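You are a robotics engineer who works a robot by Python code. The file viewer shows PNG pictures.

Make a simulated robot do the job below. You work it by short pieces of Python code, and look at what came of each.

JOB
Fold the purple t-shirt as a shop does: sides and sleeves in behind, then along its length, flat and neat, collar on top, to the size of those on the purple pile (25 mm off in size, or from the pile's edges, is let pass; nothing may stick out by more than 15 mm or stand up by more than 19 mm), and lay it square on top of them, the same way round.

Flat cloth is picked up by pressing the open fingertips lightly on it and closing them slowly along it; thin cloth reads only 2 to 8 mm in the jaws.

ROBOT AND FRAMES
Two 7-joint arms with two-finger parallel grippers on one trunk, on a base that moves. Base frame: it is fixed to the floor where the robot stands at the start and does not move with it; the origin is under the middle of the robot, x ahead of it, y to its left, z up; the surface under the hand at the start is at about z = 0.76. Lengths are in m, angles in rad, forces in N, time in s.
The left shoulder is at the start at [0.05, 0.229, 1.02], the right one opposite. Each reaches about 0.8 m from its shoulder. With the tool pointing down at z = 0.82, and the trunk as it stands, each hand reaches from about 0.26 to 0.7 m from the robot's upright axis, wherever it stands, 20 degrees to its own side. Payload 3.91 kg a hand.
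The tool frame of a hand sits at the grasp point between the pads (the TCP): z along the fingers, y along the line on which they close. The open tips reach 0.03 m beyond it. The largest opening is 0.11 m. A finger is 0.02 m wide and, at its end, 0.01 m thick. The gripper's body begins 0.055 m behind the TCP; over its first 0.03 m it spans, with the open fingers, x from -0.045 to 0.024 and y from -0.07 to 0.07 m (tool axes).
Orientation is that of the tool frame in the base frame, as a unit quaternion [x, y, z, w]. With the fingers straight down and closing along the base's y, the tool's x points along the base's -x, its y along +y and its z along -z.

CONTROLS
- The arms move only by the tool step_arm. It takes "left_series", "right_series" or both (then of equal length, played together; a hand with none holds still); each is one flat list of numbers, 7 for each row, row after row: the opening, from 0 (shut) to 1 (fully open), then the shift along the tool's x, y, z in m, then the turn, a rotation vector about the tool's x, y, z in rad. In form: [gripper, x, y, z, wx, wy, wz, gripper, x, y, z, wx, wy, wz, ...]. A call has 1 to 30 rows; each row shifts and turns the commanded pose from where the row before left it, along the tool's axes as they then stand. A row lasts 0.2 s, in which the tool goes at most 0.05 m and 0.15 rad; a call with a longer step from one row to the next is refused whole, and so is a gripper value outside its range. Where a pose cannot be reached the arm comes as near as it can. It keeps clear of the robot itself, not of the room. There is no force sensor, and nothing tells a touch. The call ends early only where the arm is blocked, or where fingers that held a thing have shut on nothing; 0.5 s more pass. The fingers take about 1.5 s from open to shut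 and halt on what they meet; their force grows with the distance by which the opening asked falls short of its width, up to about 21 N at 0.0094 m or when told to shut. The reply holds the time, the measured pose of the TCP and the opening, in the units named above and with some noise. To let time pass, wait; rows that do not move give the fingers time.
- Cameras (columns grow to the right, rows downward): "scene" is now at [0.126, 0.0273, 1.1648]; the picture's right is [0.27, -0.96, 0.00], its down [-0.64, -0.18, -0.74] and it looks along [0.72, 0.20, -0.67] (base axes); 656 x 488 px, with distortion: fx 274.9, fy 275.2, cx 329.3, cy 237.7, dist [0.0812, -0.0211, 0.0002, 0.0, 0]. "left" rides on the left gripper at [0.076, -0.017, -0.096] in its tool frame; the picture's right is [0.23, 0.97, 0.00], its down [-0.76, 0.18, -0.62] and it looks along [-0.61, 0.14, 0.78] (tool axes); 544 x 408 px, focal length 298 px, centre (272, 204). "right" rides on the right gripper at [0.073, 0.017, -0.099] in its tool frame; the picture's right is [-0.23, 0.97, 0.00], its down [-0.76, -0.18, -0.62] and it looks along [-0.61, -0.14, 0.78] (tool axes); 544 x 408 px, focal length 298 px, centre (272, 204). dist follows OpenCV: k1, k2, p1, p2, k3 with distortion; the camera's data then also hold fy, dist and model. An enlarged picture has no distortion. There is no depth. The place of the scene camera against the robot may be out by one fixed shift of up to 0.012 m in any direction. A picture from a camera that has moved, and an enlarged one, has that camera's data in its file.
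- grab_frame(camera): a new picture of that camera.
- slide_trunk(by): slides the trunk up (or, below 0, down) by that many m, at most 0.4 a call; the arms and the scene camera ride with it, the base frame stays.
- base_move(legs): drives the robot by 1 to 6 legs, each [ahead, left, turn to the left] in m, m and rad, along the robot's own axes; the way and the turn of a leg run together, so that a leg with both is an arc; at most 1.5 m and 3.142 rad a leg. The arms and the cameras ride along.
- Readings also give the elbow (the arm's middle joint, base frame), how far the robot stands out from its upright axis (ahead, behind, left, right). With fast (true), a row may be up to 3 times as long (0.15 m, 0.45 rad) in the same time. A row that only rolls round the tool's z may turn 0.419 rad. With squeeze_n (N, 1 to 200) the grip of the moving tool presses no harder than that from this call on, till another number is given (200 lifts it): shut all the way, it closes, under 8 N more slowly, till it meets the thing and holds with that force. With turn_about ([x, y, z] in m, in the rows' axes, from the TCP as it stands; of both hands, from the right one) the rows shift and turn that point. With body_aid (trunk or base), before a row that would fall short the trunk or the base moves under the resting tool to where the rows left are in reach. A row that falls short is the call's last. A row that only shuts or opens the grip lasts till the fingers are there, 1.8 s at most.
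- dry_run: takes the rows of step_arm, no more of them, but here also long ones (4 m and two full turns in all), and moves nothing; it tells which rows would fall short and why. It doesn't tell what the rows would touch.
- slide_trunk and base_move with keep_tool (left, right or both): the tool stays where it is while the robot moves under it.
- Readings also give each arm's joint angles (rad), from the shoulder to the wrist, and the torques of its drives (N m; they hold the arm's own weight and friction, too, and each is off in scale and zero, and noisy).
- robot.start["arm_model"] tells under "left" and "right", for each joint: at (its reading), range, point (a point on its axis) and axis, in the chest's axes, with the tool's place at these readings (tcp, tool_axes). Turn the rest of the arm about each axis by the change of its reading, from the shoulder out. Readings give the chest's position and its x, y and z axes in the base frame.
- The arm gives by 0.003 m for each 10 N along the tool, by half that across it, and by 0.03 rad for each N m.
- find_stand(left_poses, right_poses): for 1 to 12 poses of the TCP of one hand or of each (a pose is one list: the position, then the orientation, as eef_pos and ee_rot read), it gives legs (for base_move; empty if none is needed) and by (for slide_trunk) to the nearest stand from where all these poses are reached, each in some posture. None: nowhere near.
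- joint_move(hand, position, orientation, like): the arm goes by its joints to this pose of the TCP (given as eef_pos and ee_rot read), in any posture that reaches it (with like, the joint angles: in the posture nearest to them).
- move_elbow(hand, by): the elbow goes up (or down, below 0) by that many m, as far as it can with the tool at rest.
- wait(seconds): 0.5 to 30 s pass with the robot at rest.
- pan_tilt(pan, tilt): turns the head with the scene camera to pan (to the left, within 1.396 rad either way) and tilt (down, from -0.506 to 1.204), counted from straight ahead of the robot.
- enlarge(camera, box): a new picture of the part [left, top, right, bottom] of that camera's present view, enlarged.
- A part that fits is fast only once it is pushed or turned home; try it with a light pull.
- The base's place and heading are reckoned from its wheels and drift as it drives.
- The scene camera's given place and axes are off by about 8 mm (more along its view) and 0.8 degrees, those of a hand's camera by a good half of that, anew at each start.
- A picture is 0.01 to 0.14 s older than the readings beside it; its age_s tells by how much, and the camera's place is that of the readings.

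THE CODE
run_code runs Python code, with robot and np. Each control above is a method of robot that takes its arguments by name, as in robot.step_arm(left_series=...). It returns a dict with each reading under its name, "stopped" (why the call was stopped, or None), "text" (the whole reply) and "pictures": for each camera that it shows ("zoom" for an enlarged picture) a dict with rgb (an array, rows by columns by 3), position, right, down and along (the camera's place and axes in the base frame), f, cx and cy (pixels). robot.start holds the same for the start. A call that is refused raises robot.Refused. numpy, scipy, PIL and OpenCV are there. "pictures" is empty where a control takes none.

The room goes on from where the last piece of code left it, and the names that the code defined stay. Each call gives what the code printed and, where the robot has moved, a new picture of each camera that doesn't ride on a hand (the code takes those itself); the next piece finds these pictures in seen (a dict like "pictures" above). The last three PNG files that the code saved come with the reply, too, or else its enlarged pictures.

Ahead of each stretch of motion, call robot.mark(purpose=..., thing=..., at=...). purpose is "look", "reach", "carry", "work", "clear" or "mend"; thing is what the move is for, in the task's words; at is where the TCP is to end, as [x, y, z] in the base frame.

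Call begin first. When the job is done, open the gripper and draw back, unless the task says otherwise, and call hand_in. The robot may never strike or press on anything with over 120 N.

Request:
begin()

```text
The code runs in /workdir/runs/start0.
t: 0.0
left_eef_pos: [0.3436, 0.23, 1.0443]
left_ee_rot: [0.001, 1.0, 0.001, -0.003]
left_gripper_width: 0.11
left_joint angles: [2.578, 0.923, -2.033, 1.995, 2.243, -1.696, 0.972]
left_joint torques: [7.98, -3.47, 5.1, -3.06, 0.12, 0.01, -0.03]
left_elbow: [0.165, 0.466, 1.1852]
right_eef_pos: [0.4164, -0.0475, 1.0021]
right_ee_rot: [0.001, 1.0, 0.001, 0.004]
right_gripper_width: 0.11
right_joint angles: [2.089, 0.386, -1.669, 1.656, -1.093, 1.628, -1.88]
right_joint torques: [13.64, 0.67, 5.46, -2.84, 0.07, -0.1, -0.02]
right_elbow: [0.307, -0.3271, 1.164]
trunk travel left (down, up): [-0.24, 0.263]
robot x, y, heading: [0.0024, 0.0001, -0.004]
stands out: [0.46, 0.3, 0.54, 0.38]
chest position: [0.0, -0.0002, 1.0199]
chest axes: [[1.0, 0.0, 0.0], [0.0, 1.0, 0.0], [0.0, 0.0, 1.0]]
head pan, tilt: [0.276, 0.731]
at 0 s; pictures: scene
```

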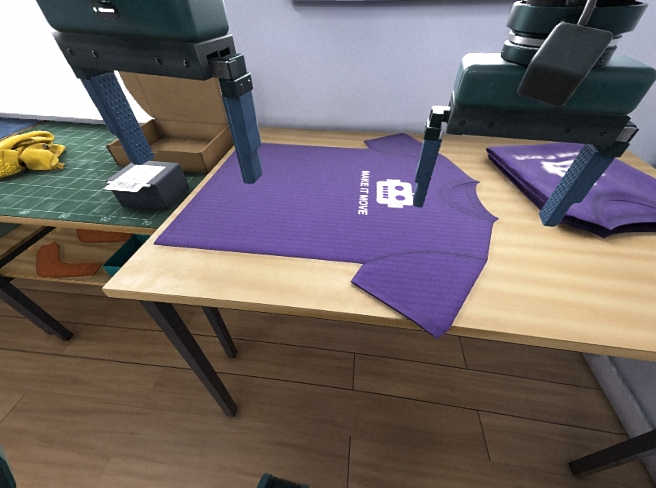

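```python
import os, json
from PIL import Image
print(os.getcwd())
print(robot.start.keys())
for k,v in robot.start.items():
    if k not in('pictures','text'): print(k, v)
P={}
for c in ['scene','left','right']:
    r=robot.grab_frame(camera=c)
    P[c]=r['pictures'][c]
    print(c,{k:v for k,v in P[c].items() if k!='rgb'})
    Image.fromarray(P[c]['rgb']).resize((P[c]['rgb'].shape[1]*2,P[c]['rgb'].shape[0]*2),Image.LANCZOS).save(f'{c}0.png')
```

```text
/workdir/runs/start0
dict_keys(['stopped', 'text', 't', 'left_eef_pos', 'left_ee_rot', 'left_gripper_width', 'left_joint angles', 'left_joint torques', 'left_elbow', 'right_eef_pos', 'right_ee_rot', 'right_gripper_width', 'right_joint angles', 'right_joint torques', 'right_elbow', 'trunk travel left (down, up)', 'robot x, y, heading', 'stands out', 'chest position', 'chest axes', 'head pan, tilt', 'pictures', 'arm_model'])
stopped None
t 0.0
left_eef_pos [0.3436, 0.23, 1.0443]
left_ee_rot [0.001, 1.0, 0.001, -0.003]
left_gripper_width 0.11
left_joint angles [2.578, 0.923, -2.033, 1.995, 2.243, -1.696, 0.972]
left_joint torques [7.98, -3.47, 5.1, -3.06, 0.12, 0.01, -0.03]
left_elbow [0.165, 0.466, 1.1852]
right_eef_pos [0.4164, -0.0475, 1.0021]
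right_ee_rot [0.001, 1.0, 0.001, 0.004]
right_gripper_width 0.11
right_joint angles [2.089, 0.386, -1.669, 1.656, -1.093, 1.628, -1.88]
right_joint torques [13.64, 0.67, 5.46, -2.84, 0.07, -0.1, -0.02]
right_elbow [0.307, -0.3271, 1.164]
trunk travel left (down, up) [-0.24, 0.263]
robot x, y, heading [0.0024, 0.0001, -0.004]
stands out [0.46, 0.3, 0.54, 0.38]
chest position [0.0, -0.0002, 1.0199]
chest axes [[1.0, 0.0, 0.0], [0.0, 1.0, 0.0], [0.0, 0.0, 1.0]]
head pan, tilt [0.276, 0.731]
arm_model {'left': {'at': [2.57855, 0.92415, -2.03401, 1.99561, 2.24222, -1.69716, 0.97128], 'range': [[-1.15192, 2.96706], [-0.40143, 2.56563], [-2.56563, 2.56563], [0.03491, 2.51327], [-2.86234, 2.86234], [-2.00713, 2.00713], [-3.00197, 3.00197]], 'point': [[0.05, 0.1646, 0.0], [0.05, 0.229, 0.0], [0.0799, 0.3032, 0.0474], [0.1649, 0.4656, 0.1653], [0.2306, 0.397, 0.1893], [0.3447, 0.2297, 0.2144], [0.3444, 0.2298, 0.1594]], 'axis': [[0.0, -1.0, 0.0], [-0.8457, 0.0, 0.5337], [-0.3216, -0.7981, -0.5095], [0.5662, 0.2693, -0.7791], [-0.5589, 0.8201, -0.1227], [-0.8266, -0.5628, 0.0032], [0.0046, -0.001, 1.0]], 'slides': [False, False, False, False, False, False, False], 'tcp': [0.3438, 0.2299, 0.0244], 'tool_axes': [[-1.0, 0.0016, 0.0046], [0.0016, 1.0, 0.001], [-0.0046, 0.001, -1.0]]}, 'right': {'at': [2.08881, 0.38572, -1.66819, 1.65579, -1.09275, 1.62804, -1.8792], 'range': [[-1.15192, 2.96706], [-0.40143, 2.56563], [-2.56563, 2.56563], [0.03491, 2.51327], [-2.86234, 2.86234], [-2.00713, 2.00713], [-3.00197, 3.00197]], 'point': [[0.05, -0.1646, 0.0], [0.05, -0.229, 0.0], [0.1249, -0.264, 0.0427], [0.307, -0.3272, 0.1443], [0.3528, -0.2419, 0.1595], [0.4148, -0.0479, 0.1721], [0.4153, -0.0478, 0.1171]], 'axis': [[0.0, -1.0, 0.0], [0.4952, 0.0, -0.8688], [0.8049, -0.3763, 0.4588], [-0.4611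, 0.0901, 0.8828], [0.3038, 0.9507, 0.0616], [-0.9524, 0.3048, -0.0075], [0.0085, 0.002, -1.0]], 'slides': [False, False, False, False, False, False, False], 'tcp': [0.4164, -0.0475, -0.0179], 'tool_axes': [[-1.0, 0.0015, -0.0085], [0.0014, 1.0, 0.002], [0.0085, 0.002, -1.0]]}}
scene {'position': array([0.126 , 0.0273, 1.1648]), 'right': array([ 0.2722, -0.9622,  0.    ]), 'down': array([-0.6422, -0.1816, -0.7447]), 'along': array([ 0.7166,  0.2027, -0.6674]), 'f': 274.9, 'cx': 329.3, 'cy': 237.7, 'fy': 275.2, 'dist': array([ 0.0812, -0.0211,  0.0002,  0.    ,  0.    ]), 'model': 'radial', 'age_s': 0.056}
left {'position': array([0.2681, 0.2119, 1.141 ]), 'right': array([-0.2265,  0.974 ,  0.0019]), 'down': array([0.7645, 0.1767, 0.6199]), 'along': array([ 0.6034,  0.1419, -0.7847]), 'f': 298.1, 'cx': 272.0, 'cy': 204.0, 'age_s': 0.054}
right {'position': array([ 0.3426, -0.0303,  1.0999]), 'right': array([0.2275, 0.9737, 0.004 ]), 'down': array([ 0.7562, -0.1792,  0.6294]), 'along': array([ 0.6136, -0.1402, -0.7771]), 'f': 298.1, 'cx': 272.0, 'cy': 204.0, 'age_s': 0.054}
at 0 s; pictures: scene0.png, left0.png, right0.png
```

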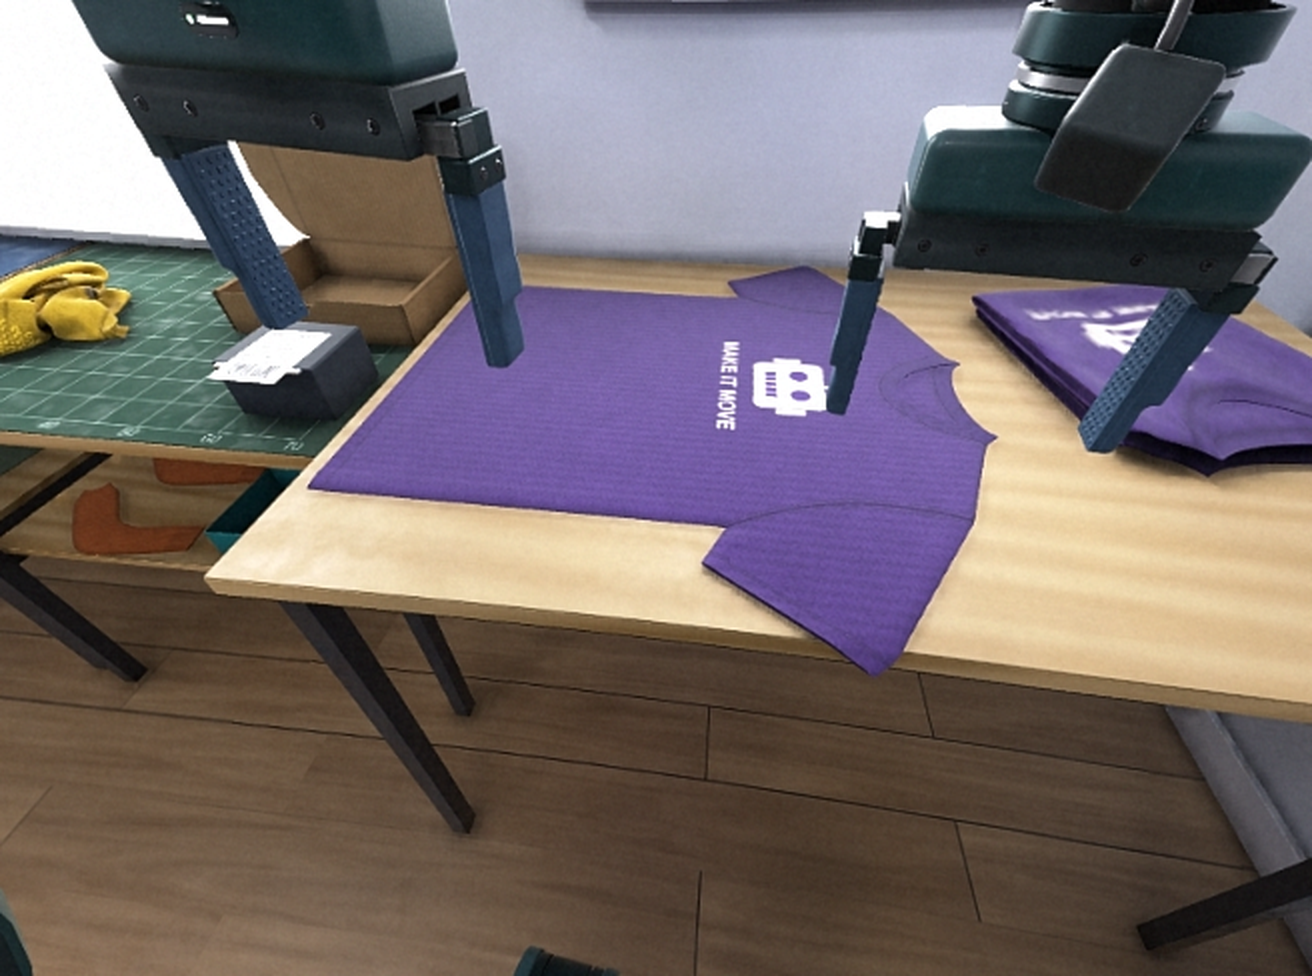

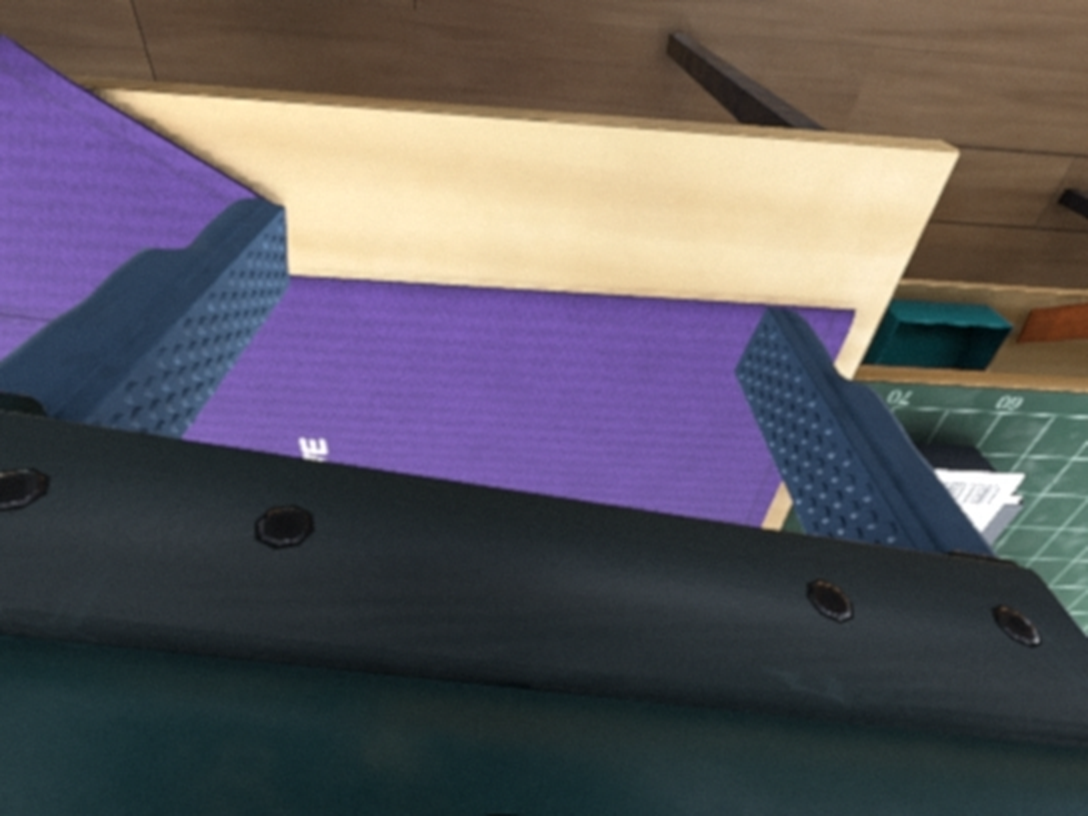

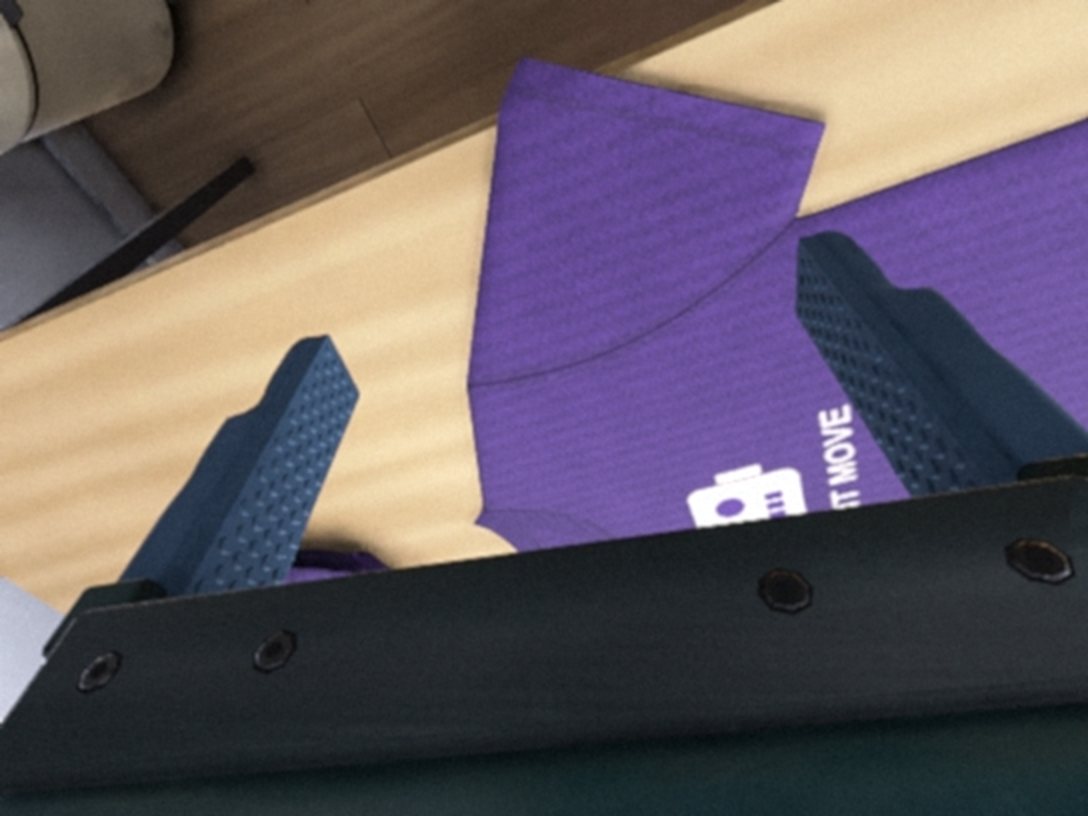

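```python
import cv2
def proj(p,X):
    X=np.asarray(X,float); d=X-p['position']
    x=d@p['right']; y=d@p['down']; z=d@p['along']
    x=x/z;y=y/z
    if 'dist' in p and p['dist'] is not None:
        k1,k2,p1,p2,k3=p['dist']; r2=x*x+y*y
        s=1+k1*r2+k2*r2*r2+k3*r2**3
        x,y=x*s+2*p1*x*y+p2*(r2+2*x*x), y*s+p1*(r2+2*y*y)+2*p2*x*y
        bad=(r2>3.0)
    else: bad=np.zeros_like(z,bool)
    u=p['f']*x+p['cx']; v=p.get('fy',p['f'])*y+p['cy']
    bad=bad|(z<=0)
    return np.stack([np.where(bad,-1e4,u),np.where(bad,-1e4,v)],-1)
def ray(p,u,v):
    x=(u-p['cx'])/p['f']; y=(v-p['cy'])/p.get('fy',p['f'])
    if 'dist' in p and p['dist'] is not None:
        k1,k2,p1,p2,k3=p['dist']; x0,y0=x,y
        for _ in range(30):
            r2=x*x+y*y; s=1+k1*r2+k2*r2*r2+k3*r2**3
            x=(x0-2*p1*x*y-p2*(r2+2*x*x))/s; y=(y0-p1*(r2+2*y*y)-2*p2*x*y)/s
    d=p['right']*x+p['down']*y+p['along']
    return d/np.linalg.norm(d)
def hit(p,u,v,z=0.76):
    d=ray(p,u,v); t=(z-p['position'][2])/d[2]; return p['position']+t*d
def top(p,name,z=0.76,xr=(0.25,1.25),yr=(-0.7,0.75),res=0.00125,grid=0.1):
    xs=np.arange(xr[1],xr[0],-res); ys=np.arange(yr[1],yr[0],-res)
    X,Y=np.meshgrid(xs,ys,indexing='ij')
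    uv=proj(p,np.stack([X,Y,np.full_like(X,z)],-1)).astype(np.float32)
    im=cv2.remap(p['rgb'],uv[...,0],uv[...,1],cv2.INTER_CUBIC)
    raw=im.copy()
    if grid:
        ov=im.copy()
        for gx in np.arange(np.ceil(xr[0]/grid-1e-9)*grid,xr[1]+1e-9,grid):
            r=int(round((xr[1]-gx)/res)); cv2.line(ov,(0,r),(im.shape[1],r),(0,255,0),1)
        for gy in np.arange(np.ceil(yr[0]/grid-1e-9)*grid,yr[1]+1e-9,grid):
            c=int(round((yr[1]-gy)/res)); cv2.line(ov,(c,0),(c,im.shape[0]),(0,255,0),1)
        im=cv2.addWeighted(ov,0.35,im,0.65,0)
        for gx in np.arange(np.ceil(xr[0]/grid-1e-9)*grid,xr[1]+1e-9,grid):
            r=int(round((xr[1]-gx)/res)); cv2.putText(im,f'{gx:.2f}',(2,r-2),0,0.45,(255,0,0),1)
        for gy in np.arange(np.ceil(yr[0]/grid-1e-9)*grid,yr[1]+1e-9,grid):
            c=int(round((yr[1]-gy)/res)); cv2.putText(im,f'{gy:.2f}',(c+2,12),0,0.45,(255,0,0),1)
    if name: Image.fromarray(im).save(name)
    return raw
top(P['scene'],'top0.png')
z1=robot.enlarge(camera='scene',box=[400,140,540,245])['pictures']['zoom']
z2=robot.enlarge(camera='scene',box=[476,120,656,255])['pictures']['zoom']
Image.fromarray(z1['rgb']).save('z1.png');Image.fromarray(z2['rgb']).save('z2.png')
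print(z1['rgb'].shape)
```

```text
(489, 656, 3)
at 0 s; pictures: top0.png, z1.png, z2.png
```

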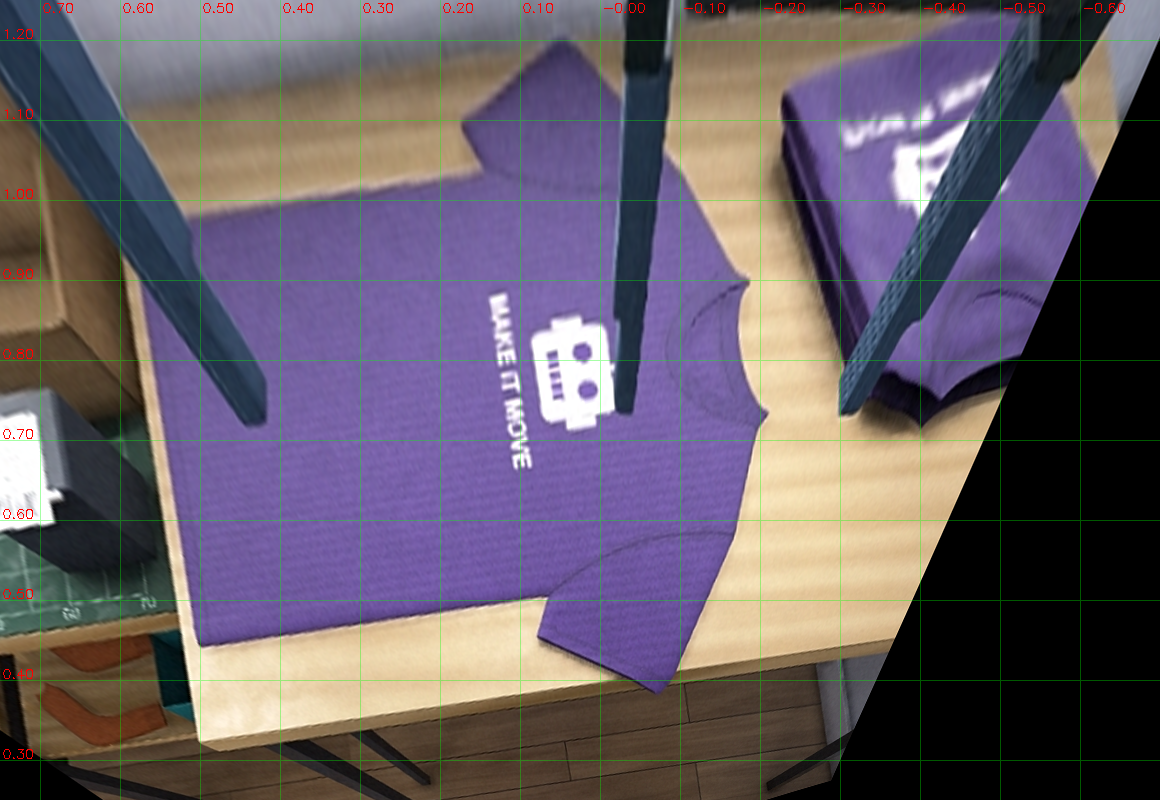

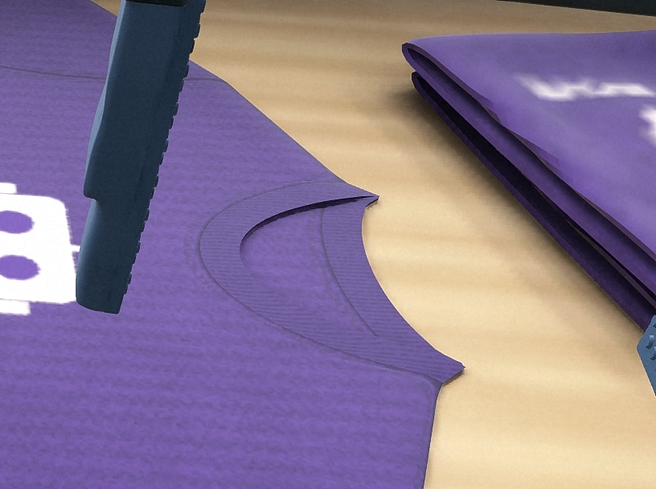

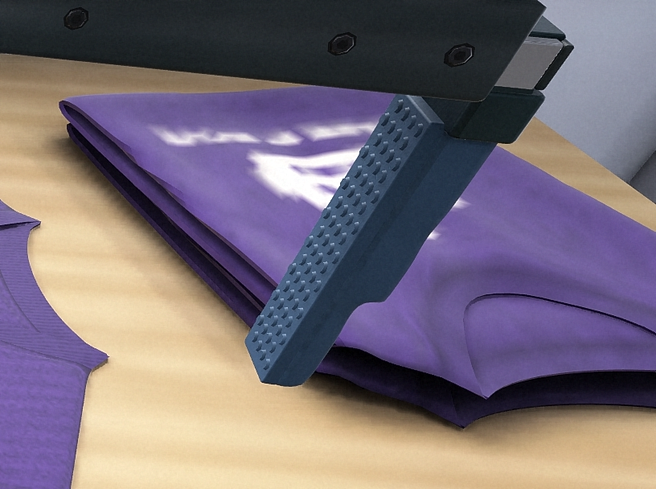

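```python
robot.mark(purpose="look",thing="purple pile",at=[0.4164,-0.0475,1.0021])
r=robot.pan_tilt(pan=-0.5,tilt=0.62)
print(r['text'])
P1=robot.grab_frame(camera='scene')['pictures']['scene']
top(P1,'top1.png',yr=(-0.95,0.5),xr=(0.3,1.35))
Image.fromarray(P1['rgb']).resize((1312,976),Image.LANCZOS).save('s1.png')
```

```text
t: 1.5
left_eef_pos: [0.3436, 0.23, 1.0444]
left_ee_rot: [0.001, 1.0, 0.001, -0.003]
left_gripper_width: 0.11
left_joint angles: [2.578, 0.923, -2.033, 1.995, 2.243, -1.696, 0.972]
left_joint torques: [8.08, -3.29, 5.08, -3.06, 0.11, -0.01, -0.04]
left_elbow: [0.165, 0.466, 1.1852]
right_eef_pos: [0.4164, -0.0475, 1.0021]
right_ee_rot: [0.001, 1.0, 0.001, 0.004]
right_gripper_width: 0.11
right_joint angles: [2.089, 0.386, -1.669, 1.656, -1.093, 1.628, -1.88]
right_joint torques: [13.79, 0.51, 5.37, -2.47, 0.11, -0.11, -0.02]
right_elbow: [0.307, -0.3271, 1.164]
trunk travel left (down, up): [-0.24, 0.263]
robot x, y, heading: [0.0024, 0.0001, -0.004]
stands out: [0.46, 0.3, 0.54, 0.38]
chest position: [0.0, -0.0002, 1.0199]
chest axes: [[1.0, 0.0, 0.0], [0.0, 1.0, 0.0], [0.0, 0.0, 1.0]]
head pan, tilt: [-0.501, 0.621]
at 2 s; pictures: scene, top1.png, s1.png
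```

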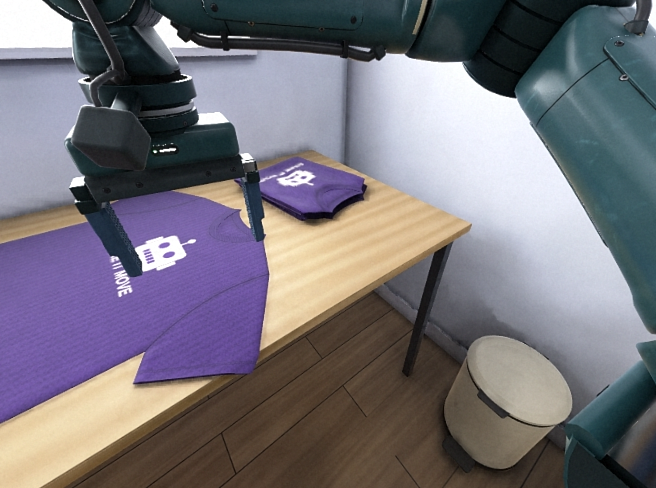

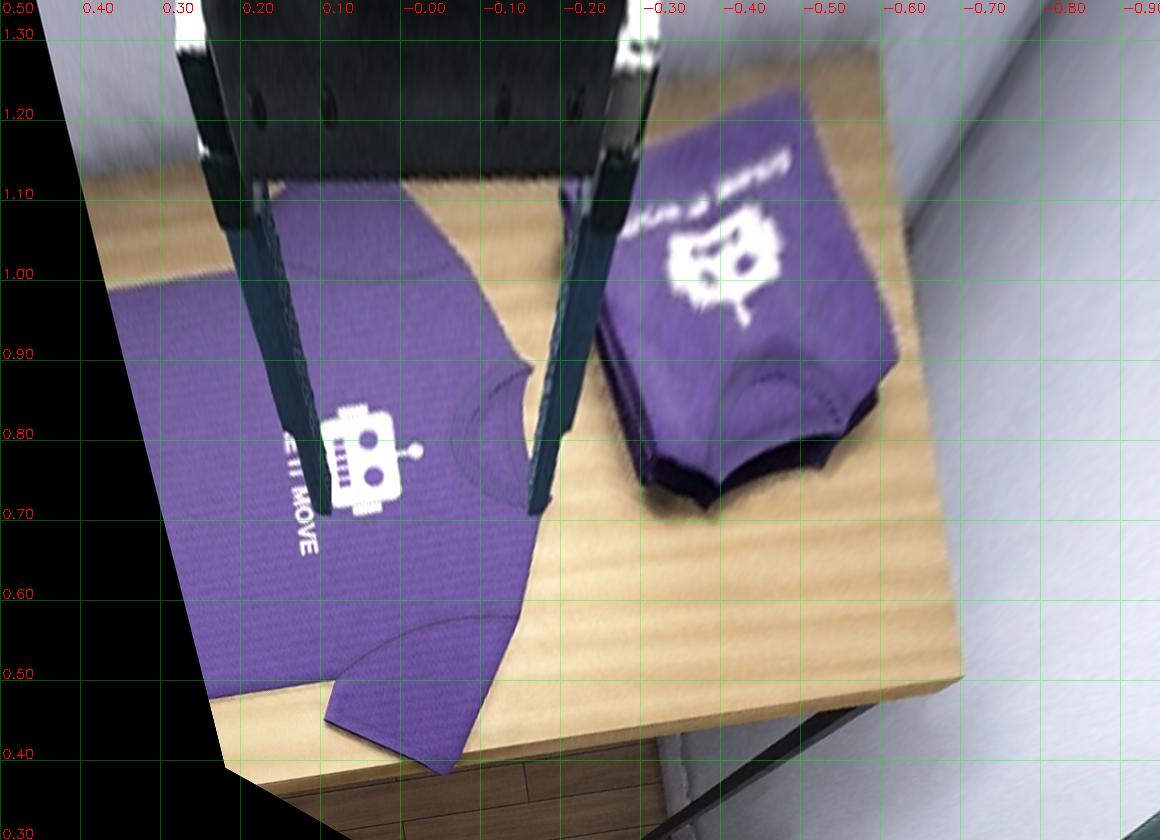

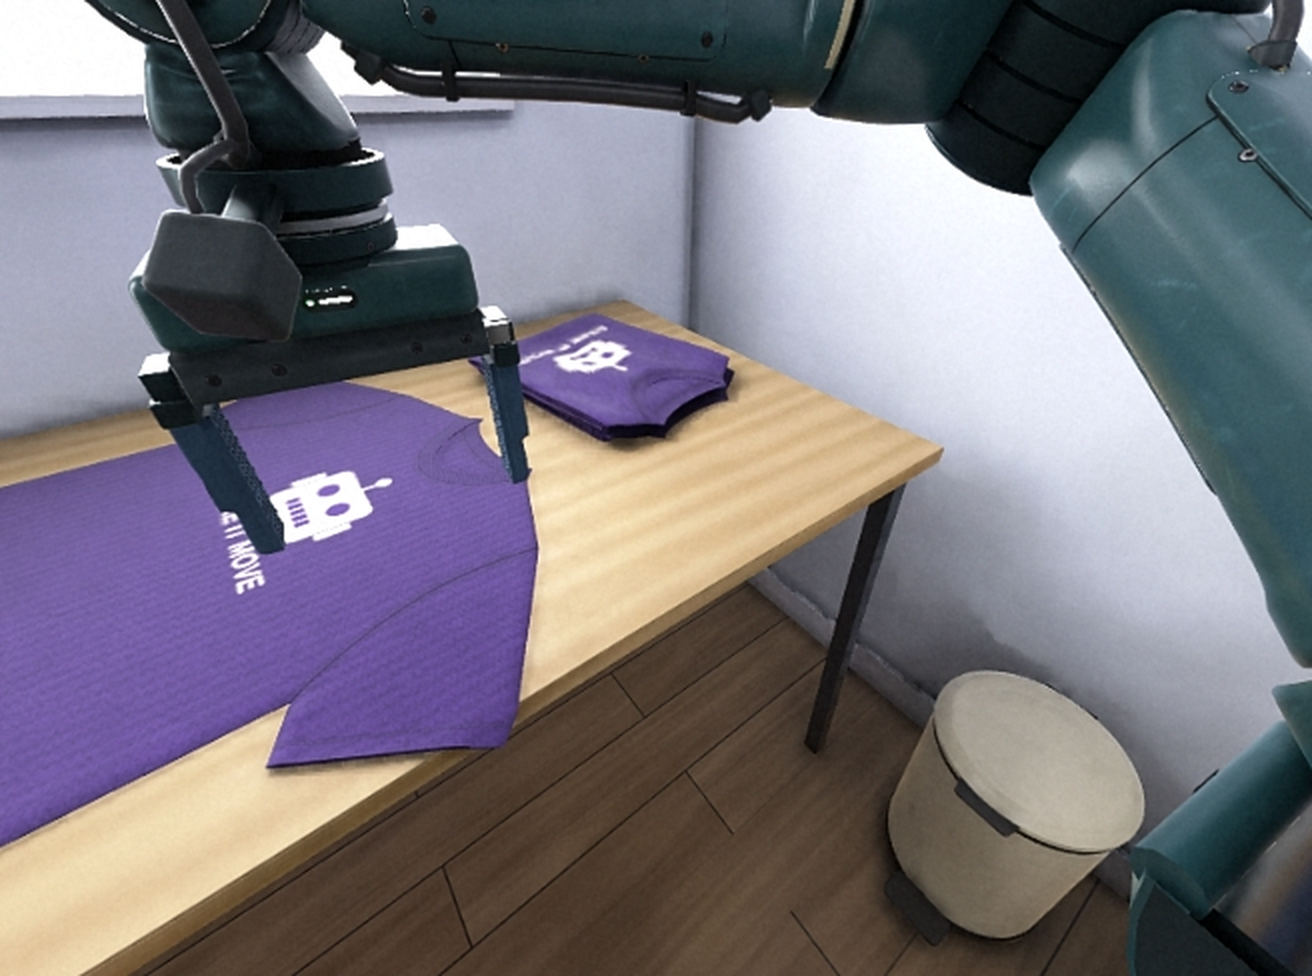

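```python
Z1=robot.enlarge(camera='scene',box=[228,135,378,247])['pictures']['zoom']
Image.fromarray(Z1['rgb']).resize((1312,976),Image.LANCZOS).save('z1.png')
Z2=robot.enlarge(camera='scene',box=[270,165,380,247])['pictures']['zoom']
Image.fromarray(Z2['rgb']).resize((1312,976),Image.LANCZOS).save('z2.png')
print({k:v for k,v in Z1.items() if k!='rgb'},Z1['rgb'].shape)
print({k:v for k,v in P1.items() if k!='rgb'})
top(Z1,'top2.png',z=0.79,yr=(-0.7,-0.1),xr=(0.62,1.25),res=0.0006,grid=0.05)
```

```text
{'position': array([ 0.1223, -0.0509,  1.1761]), 'right': array([-0.4796, -0.8775,  0.    ]), 'down': array([-0.5107,  0.2792, -0.8132]), 'along': array([ 0.7135, -0.39  , -0.582 ]), 'f': 1212.0, 'cx': 441.9, 'cy': 447.5, 'age_s': 0.037} (489, 656, 3)
{'position': array([ 0.1223, -0.0509,  1.1761]), 'right': array([-0.4796, -0.8775,  0.    ]), 'down': array([-0.5107,  0.2792, -0.8132]), 'along': array([ 0.7135, -0.39  , -0.582 ]), 'f': 274.9, 'cx': 329.3, 'cy': 237.7, 'fy': 275.2, 'dist': array([ 0.0812, -0.0211,  0.0002,  0.    ,  0.    ]), 'model': 'radial', 'age_s': 0.037}
at 2 s; pictures: z1.png, z2.png, top2.png
```

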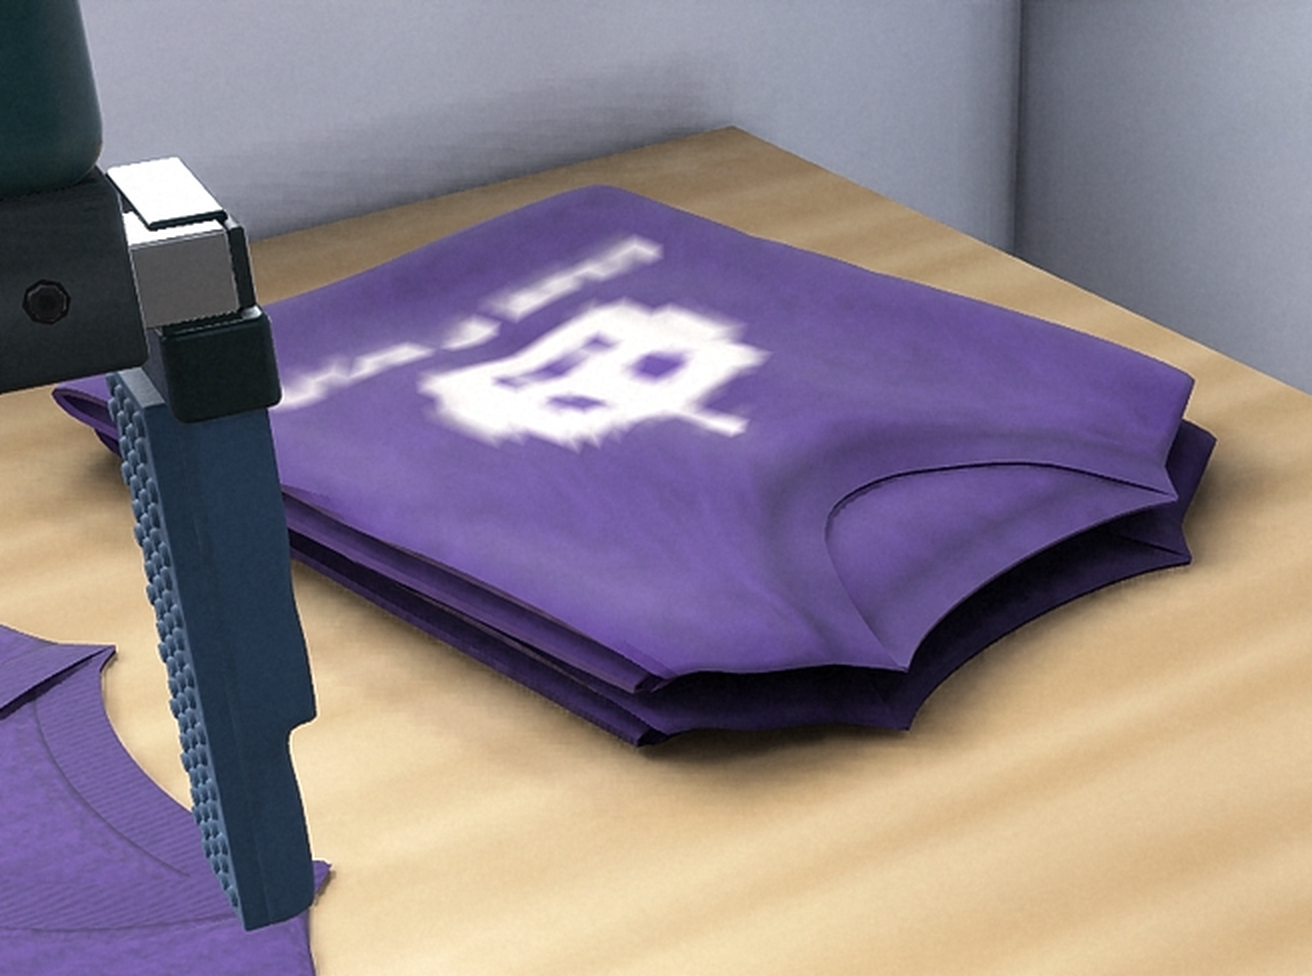

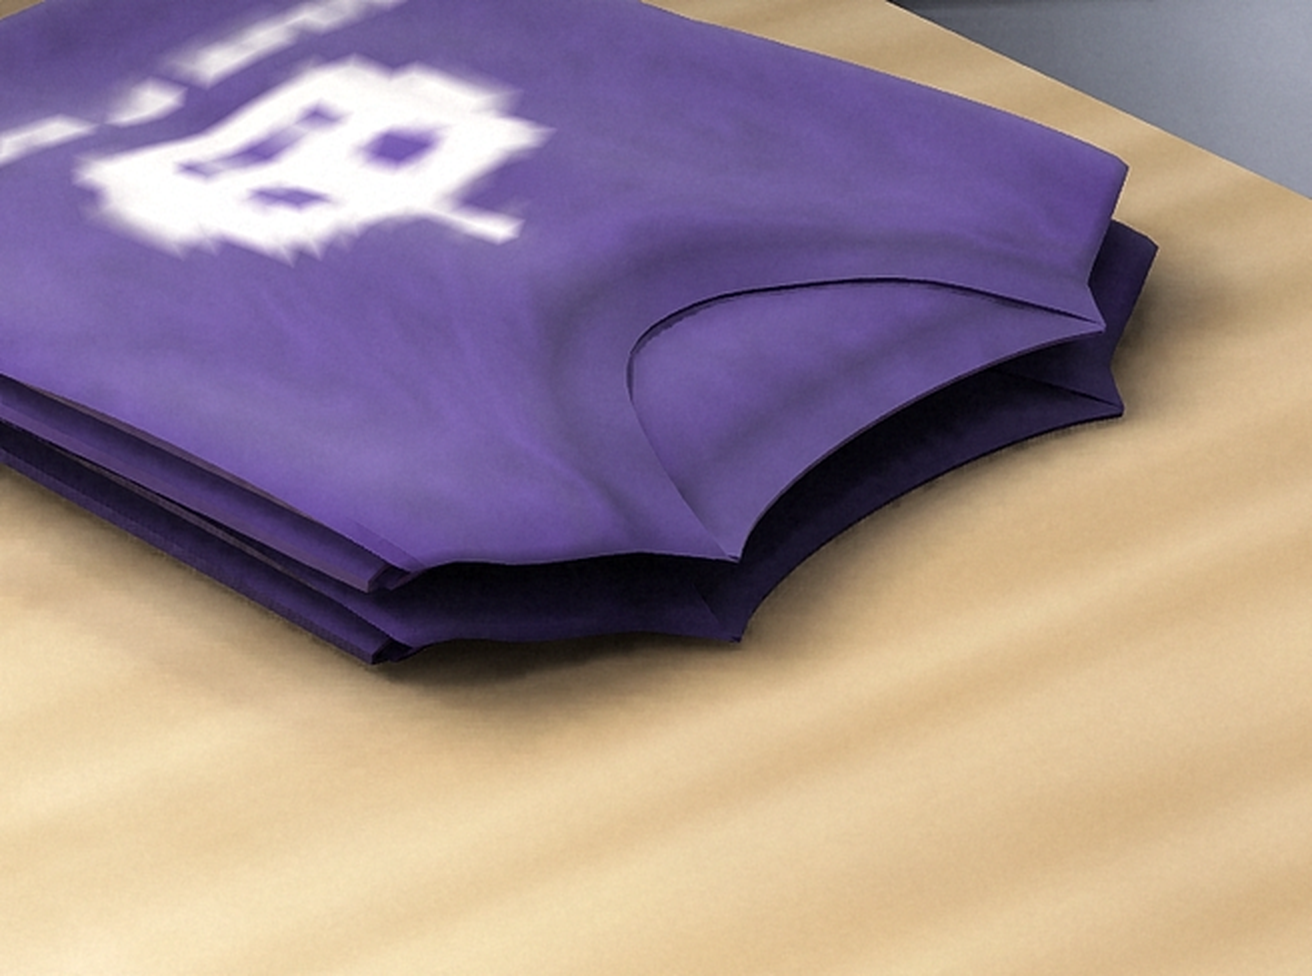

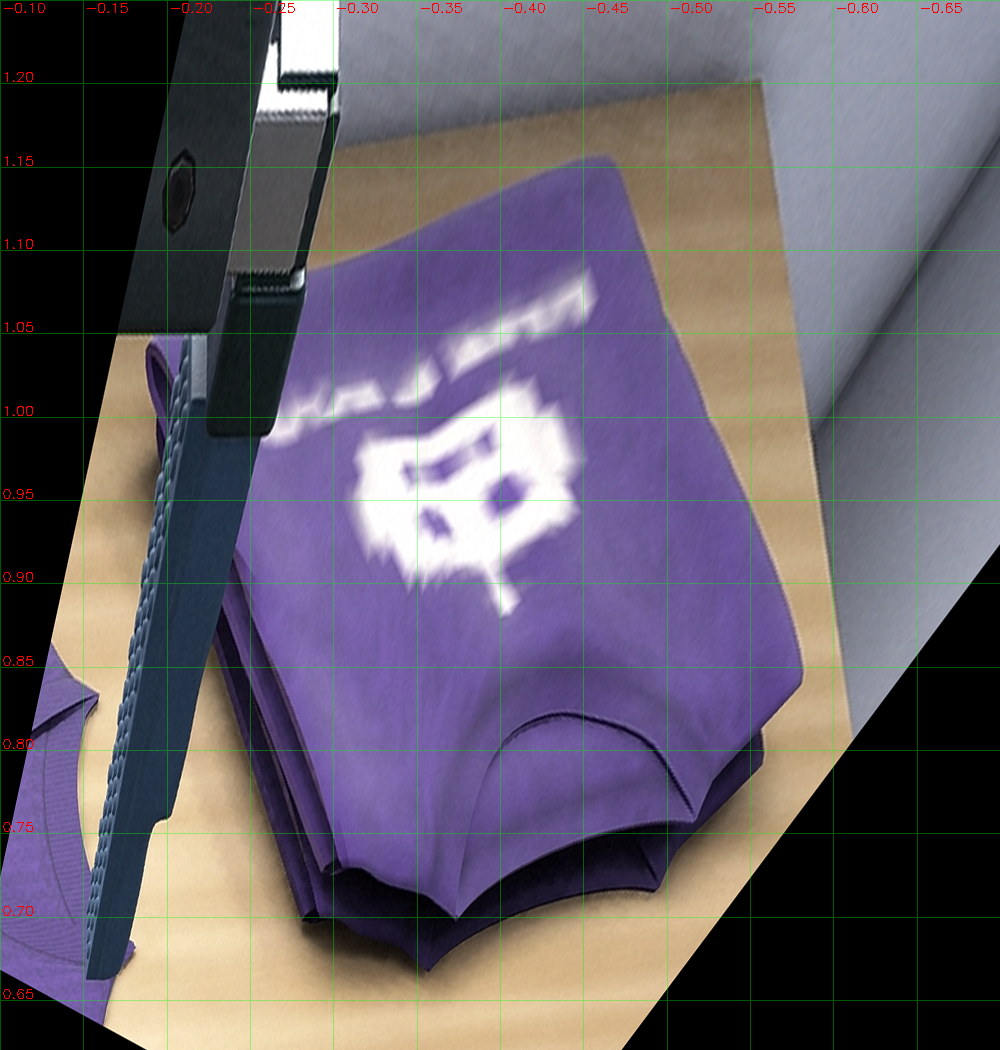

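```python
import sys, shutil
print(os.cpu_count(), sys.version)
print(shutil.which('gcc'),shutil.which('g++'),shutil.which('cc'),shutil.which('clang'))
try:
    import numba; print('numba',numba.__version__)
except Exception as e: print(e)
robot.mark(purpose="look",thing="room under the table",at=[0.4164,-0.0475,1.0021])
r=robot.pan_tilt(pan=0.0,tilt=1.2)
P2=robot.grab_frame(camera='scene')['pictures']['scene']
print({k:v for k,v in P2.items() if k!='rgb'})
Image.fromarray(P2['rgb']).resize((1312,976),Image.LANCZOS).save('s2.png')
```

```text
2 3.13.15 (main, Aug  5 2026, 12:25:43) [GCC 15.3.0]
None None None None
No module named 'numba'
{'position': array([ 9.3300e-02, -1.0000e-04,  1.1254e+00]), 'right': array([-0.0012, -1.    ,  0.    ]), 'down': array([-0.9325,  0.0011, -0.3611]), 'along': array([ 3.611e-01, -4.000e-04, -9.325e-01]), 'f': 274.9, 'cx': 329.3, 'cy': 237.7, 'fy': 275.2, 'dist': array([ 0.0812, -0.0211,  0.0002,  0.    ,  0.    ]), 'model': 'radial', 'age_s': 0.056}
at 3 s; pictures: scene, s2.png
```

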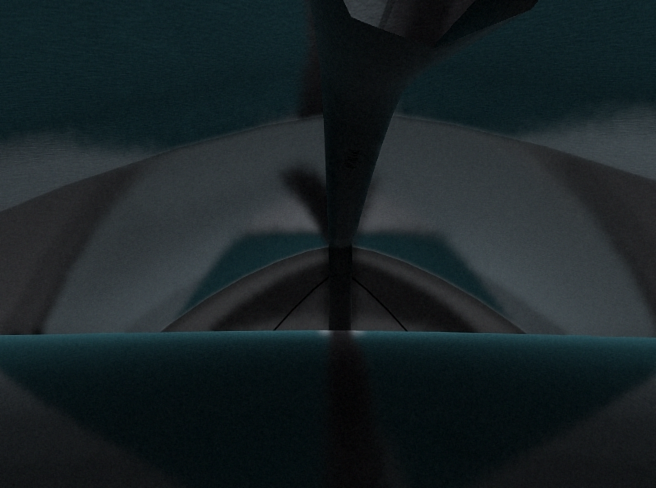

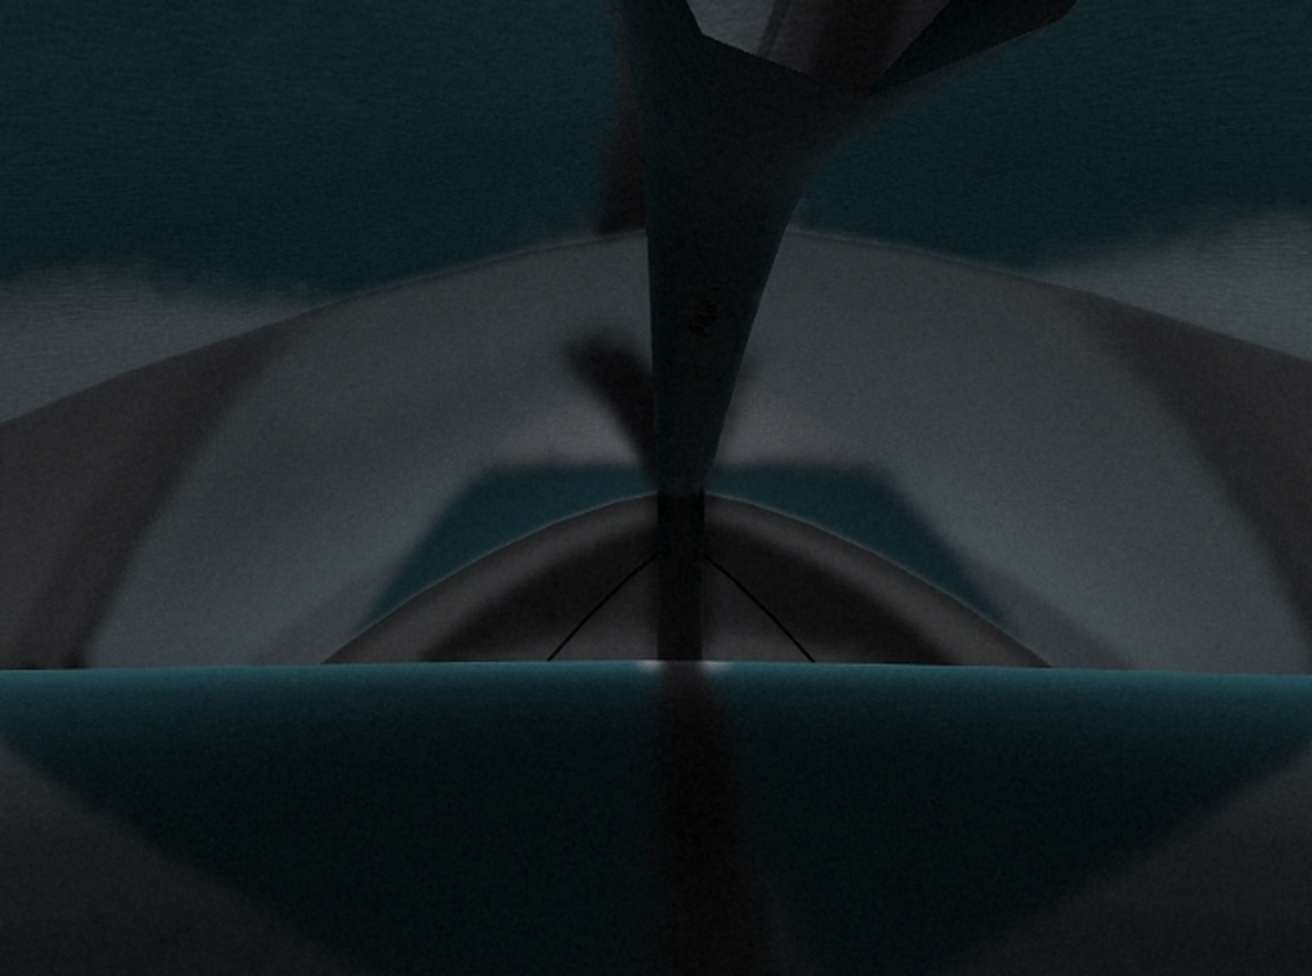

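```python
robot.mark(purpose="look",thing="purple t-shirt",at=[0.4164,-0.0475,1.0021])
r=robot.pan_tilt(pan=0.0,tilt=0.9)
P2=robot.grab_frame(camera='scene')['pictures']['scene']
print({k:v for k,v in P2.items() if k!='rgb'})
Image.fromarray(P2['rgb']).resize((1312,976),Image.LANCZOS).save('s2.png')
```

```text
{'position': array([ 1.1870e-01, -1.0000e-04,  1.1485e+00]), 'right': array([-0.0011, -1.    ,  0.    ]), 'down': array([-0.7844,  0.0009, -0.6202]), 'along': array([ 6.202e-01, -7.000e-04, -7.844e-01]), 'f': 274.9, 'cx': 329.3, 'cy': 237.7, 'fy': 275.2, 'dist': array([ 0.0812, -0.0211,  0.0002,  0.    ,  0.    ]), 'model': 'radial', 'age_s': 0.051}
at 4 s; pictures: scene, s2.png
```

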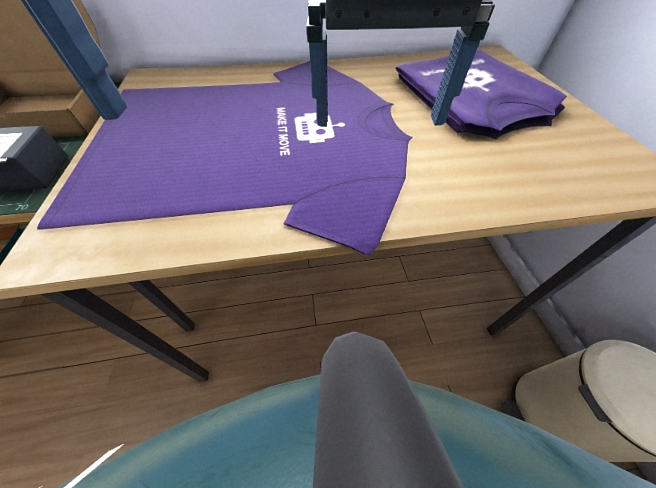

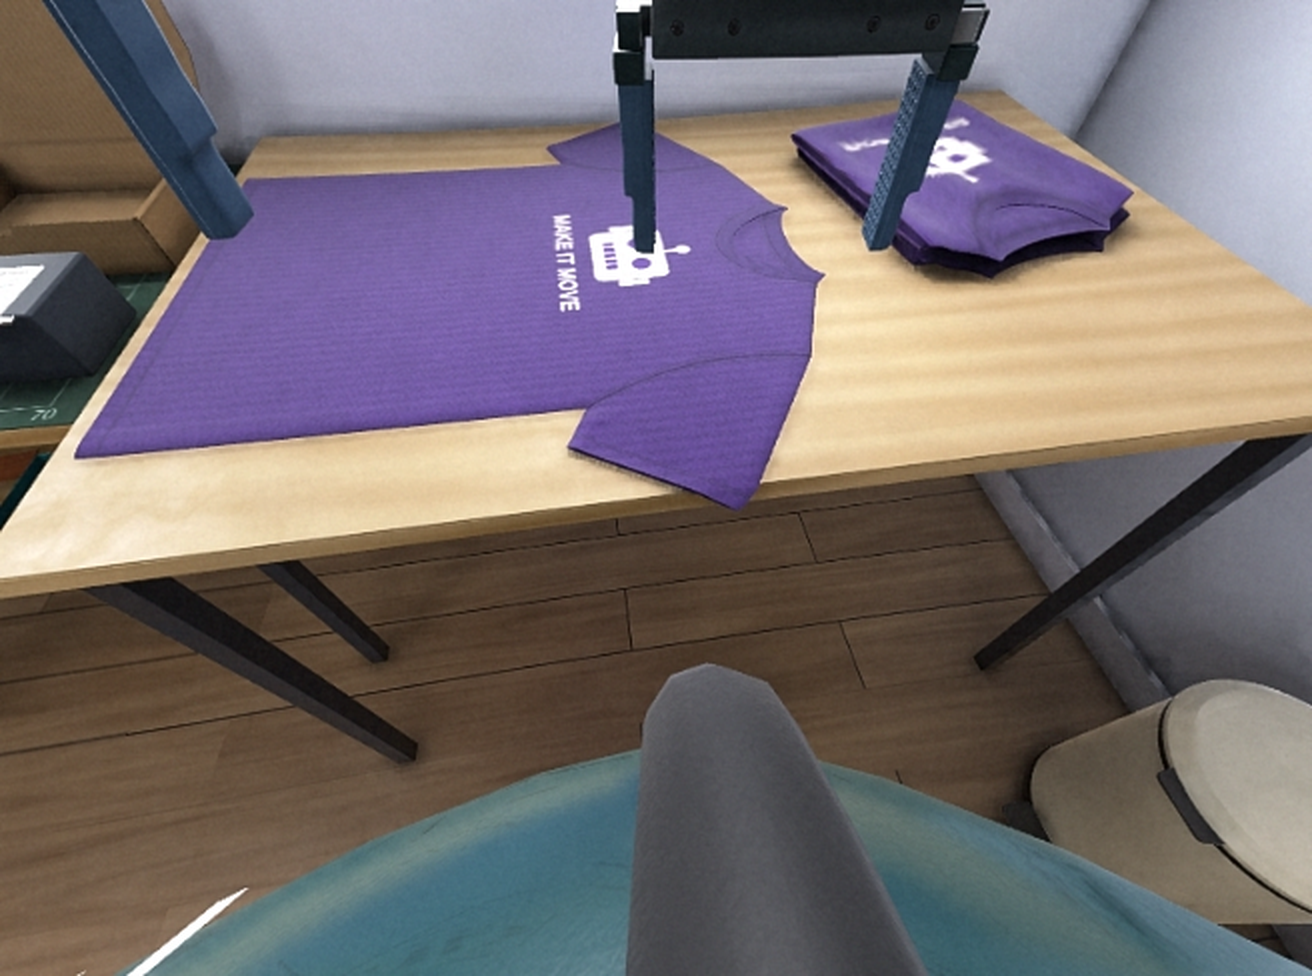

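```python
from scipy.spatial.transform import Rotation as Rot, Slerp
ST=dict(robot.start)
def upd(r):
    for k,v in r.items():
        if k not in('pictures','text','stopped'): ST[k]=v
    return r
upd(r)
def pose(h): return np.array(ST[h+'_eef_pos'],float), Rot.from_quat(ST[h+'_ee_rot'])
def rows_from(p0,R0,way):
    # way: list of (grip,pos,Rot) -> flat rows
    out=[];p,R=p0,R0
    for g,q,Q in way:
        d=R.inv().apply(np.asarray(q)-p); w=(R.inv()*Q).as_rotvec()
        out+= [float(g),*map(float,d),*map(float,w)]; p,R=np.asarray(q,float),Q
    return out
def tool(zdir,ydir):
    z=np.array(zdir,float); z/=np.linalg.norm(z); y=np.array(ydir,float); y-=z*(y@z); y/=np.linalg.norm(y)
    return Rot.from_matrix(np.stack([np.cross(y,z),y,z],1))
DOWN=tool([0,0,-1],[0,1,0])
p,R=pose('right')
way=[(1,[0.35,-0.05,0.85],DOWN)]+[(1,[x,-0.05,0.70],DOWN) for x in np.arange(0.35,0.08,-0.02)]
d=robot.dry_run(right_series=rows_from(p,R,way))
print(d.keys()); print(d['text'])
d=robot.find_stand(right_poses=[[1.15,-0.47,0.85,*DOWN.as_quat()]],left_poses=[[1.04,-0.19,0.85,*DOWN.as_quat()]])
print(d['text'])
```

```text
dict_keys(['stopped', 'text', 'right hand would fall short', 'pictures'])
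right hand would fall short: row 10, 11, 12, 13, 14, 15 (row 10: the arm would meet the robot's body; short by 0.02 m and 0.0 rad; no clear posture reaches the last pose from here; it does with the base -0.141 m ahead and 0.141 to the left; with body_aid the robot looks for a place from which the rows are in reach)
legs: None
by: None
at 4 s; pictures: scene
```

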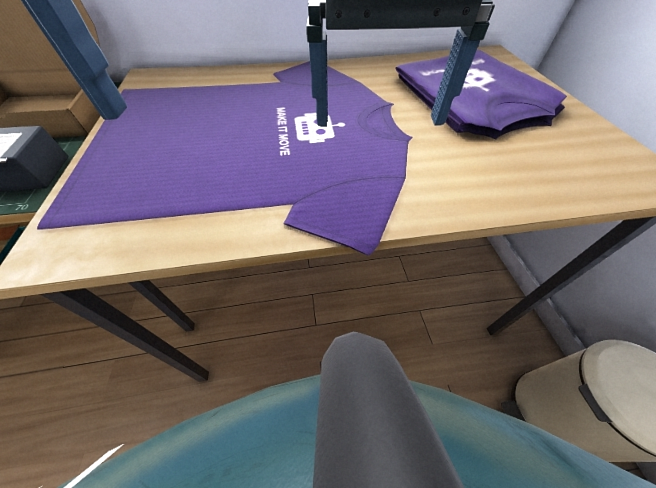

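```python
for x in [0.75,0.8,0.85,0.9,0.95,1.0,1.05]:
    d=robot.find_stand(right_poses=[[x,-0.15,0.80,*DOWN.as_quat()]],left_poses=[[x,0.3,0.80,*DOWN.as_quat()]])
    print('down',x,d['legs'],d['by'])
for x in [0.9,0.95,1.0,1.05,1.1,1.15,1.2]:
    T=tool([1,0,-0.5],[0,1,0])
    d=robot.find_stand(right_poses=[[x,-0.15,0.85,*T.as_quat()]],left_poses=[[x,0.3,0.85,*T.as_quat()]])
    print('tilt',x,d['legs'],d['by'])
```

```text
down 0.75 [[0.225, 0.0, 0.0]] 0.0
down 0.8 [[0.225, 0.075, 0.0]] 0.0
down 0.85 [[0.225, 0.075, 0.0]] 0.0
down 0.9 None None
down 0.95 None None
down 1.0 None None
down 1.05 None None
tilt 0.9 [[0.225, 0.0, 0.0]] 0.0
tilt 0.95 [[0.225, 0.075, 0.0]] -0.1
tilt 1.0 [[0.225, 0.075, 0.0]] -0.1
tilt 1.05 None None
tilt 1.1 None None
tilt 1.15 None None
tilt 1.2 None None
at 4 s; pictures: scene
```

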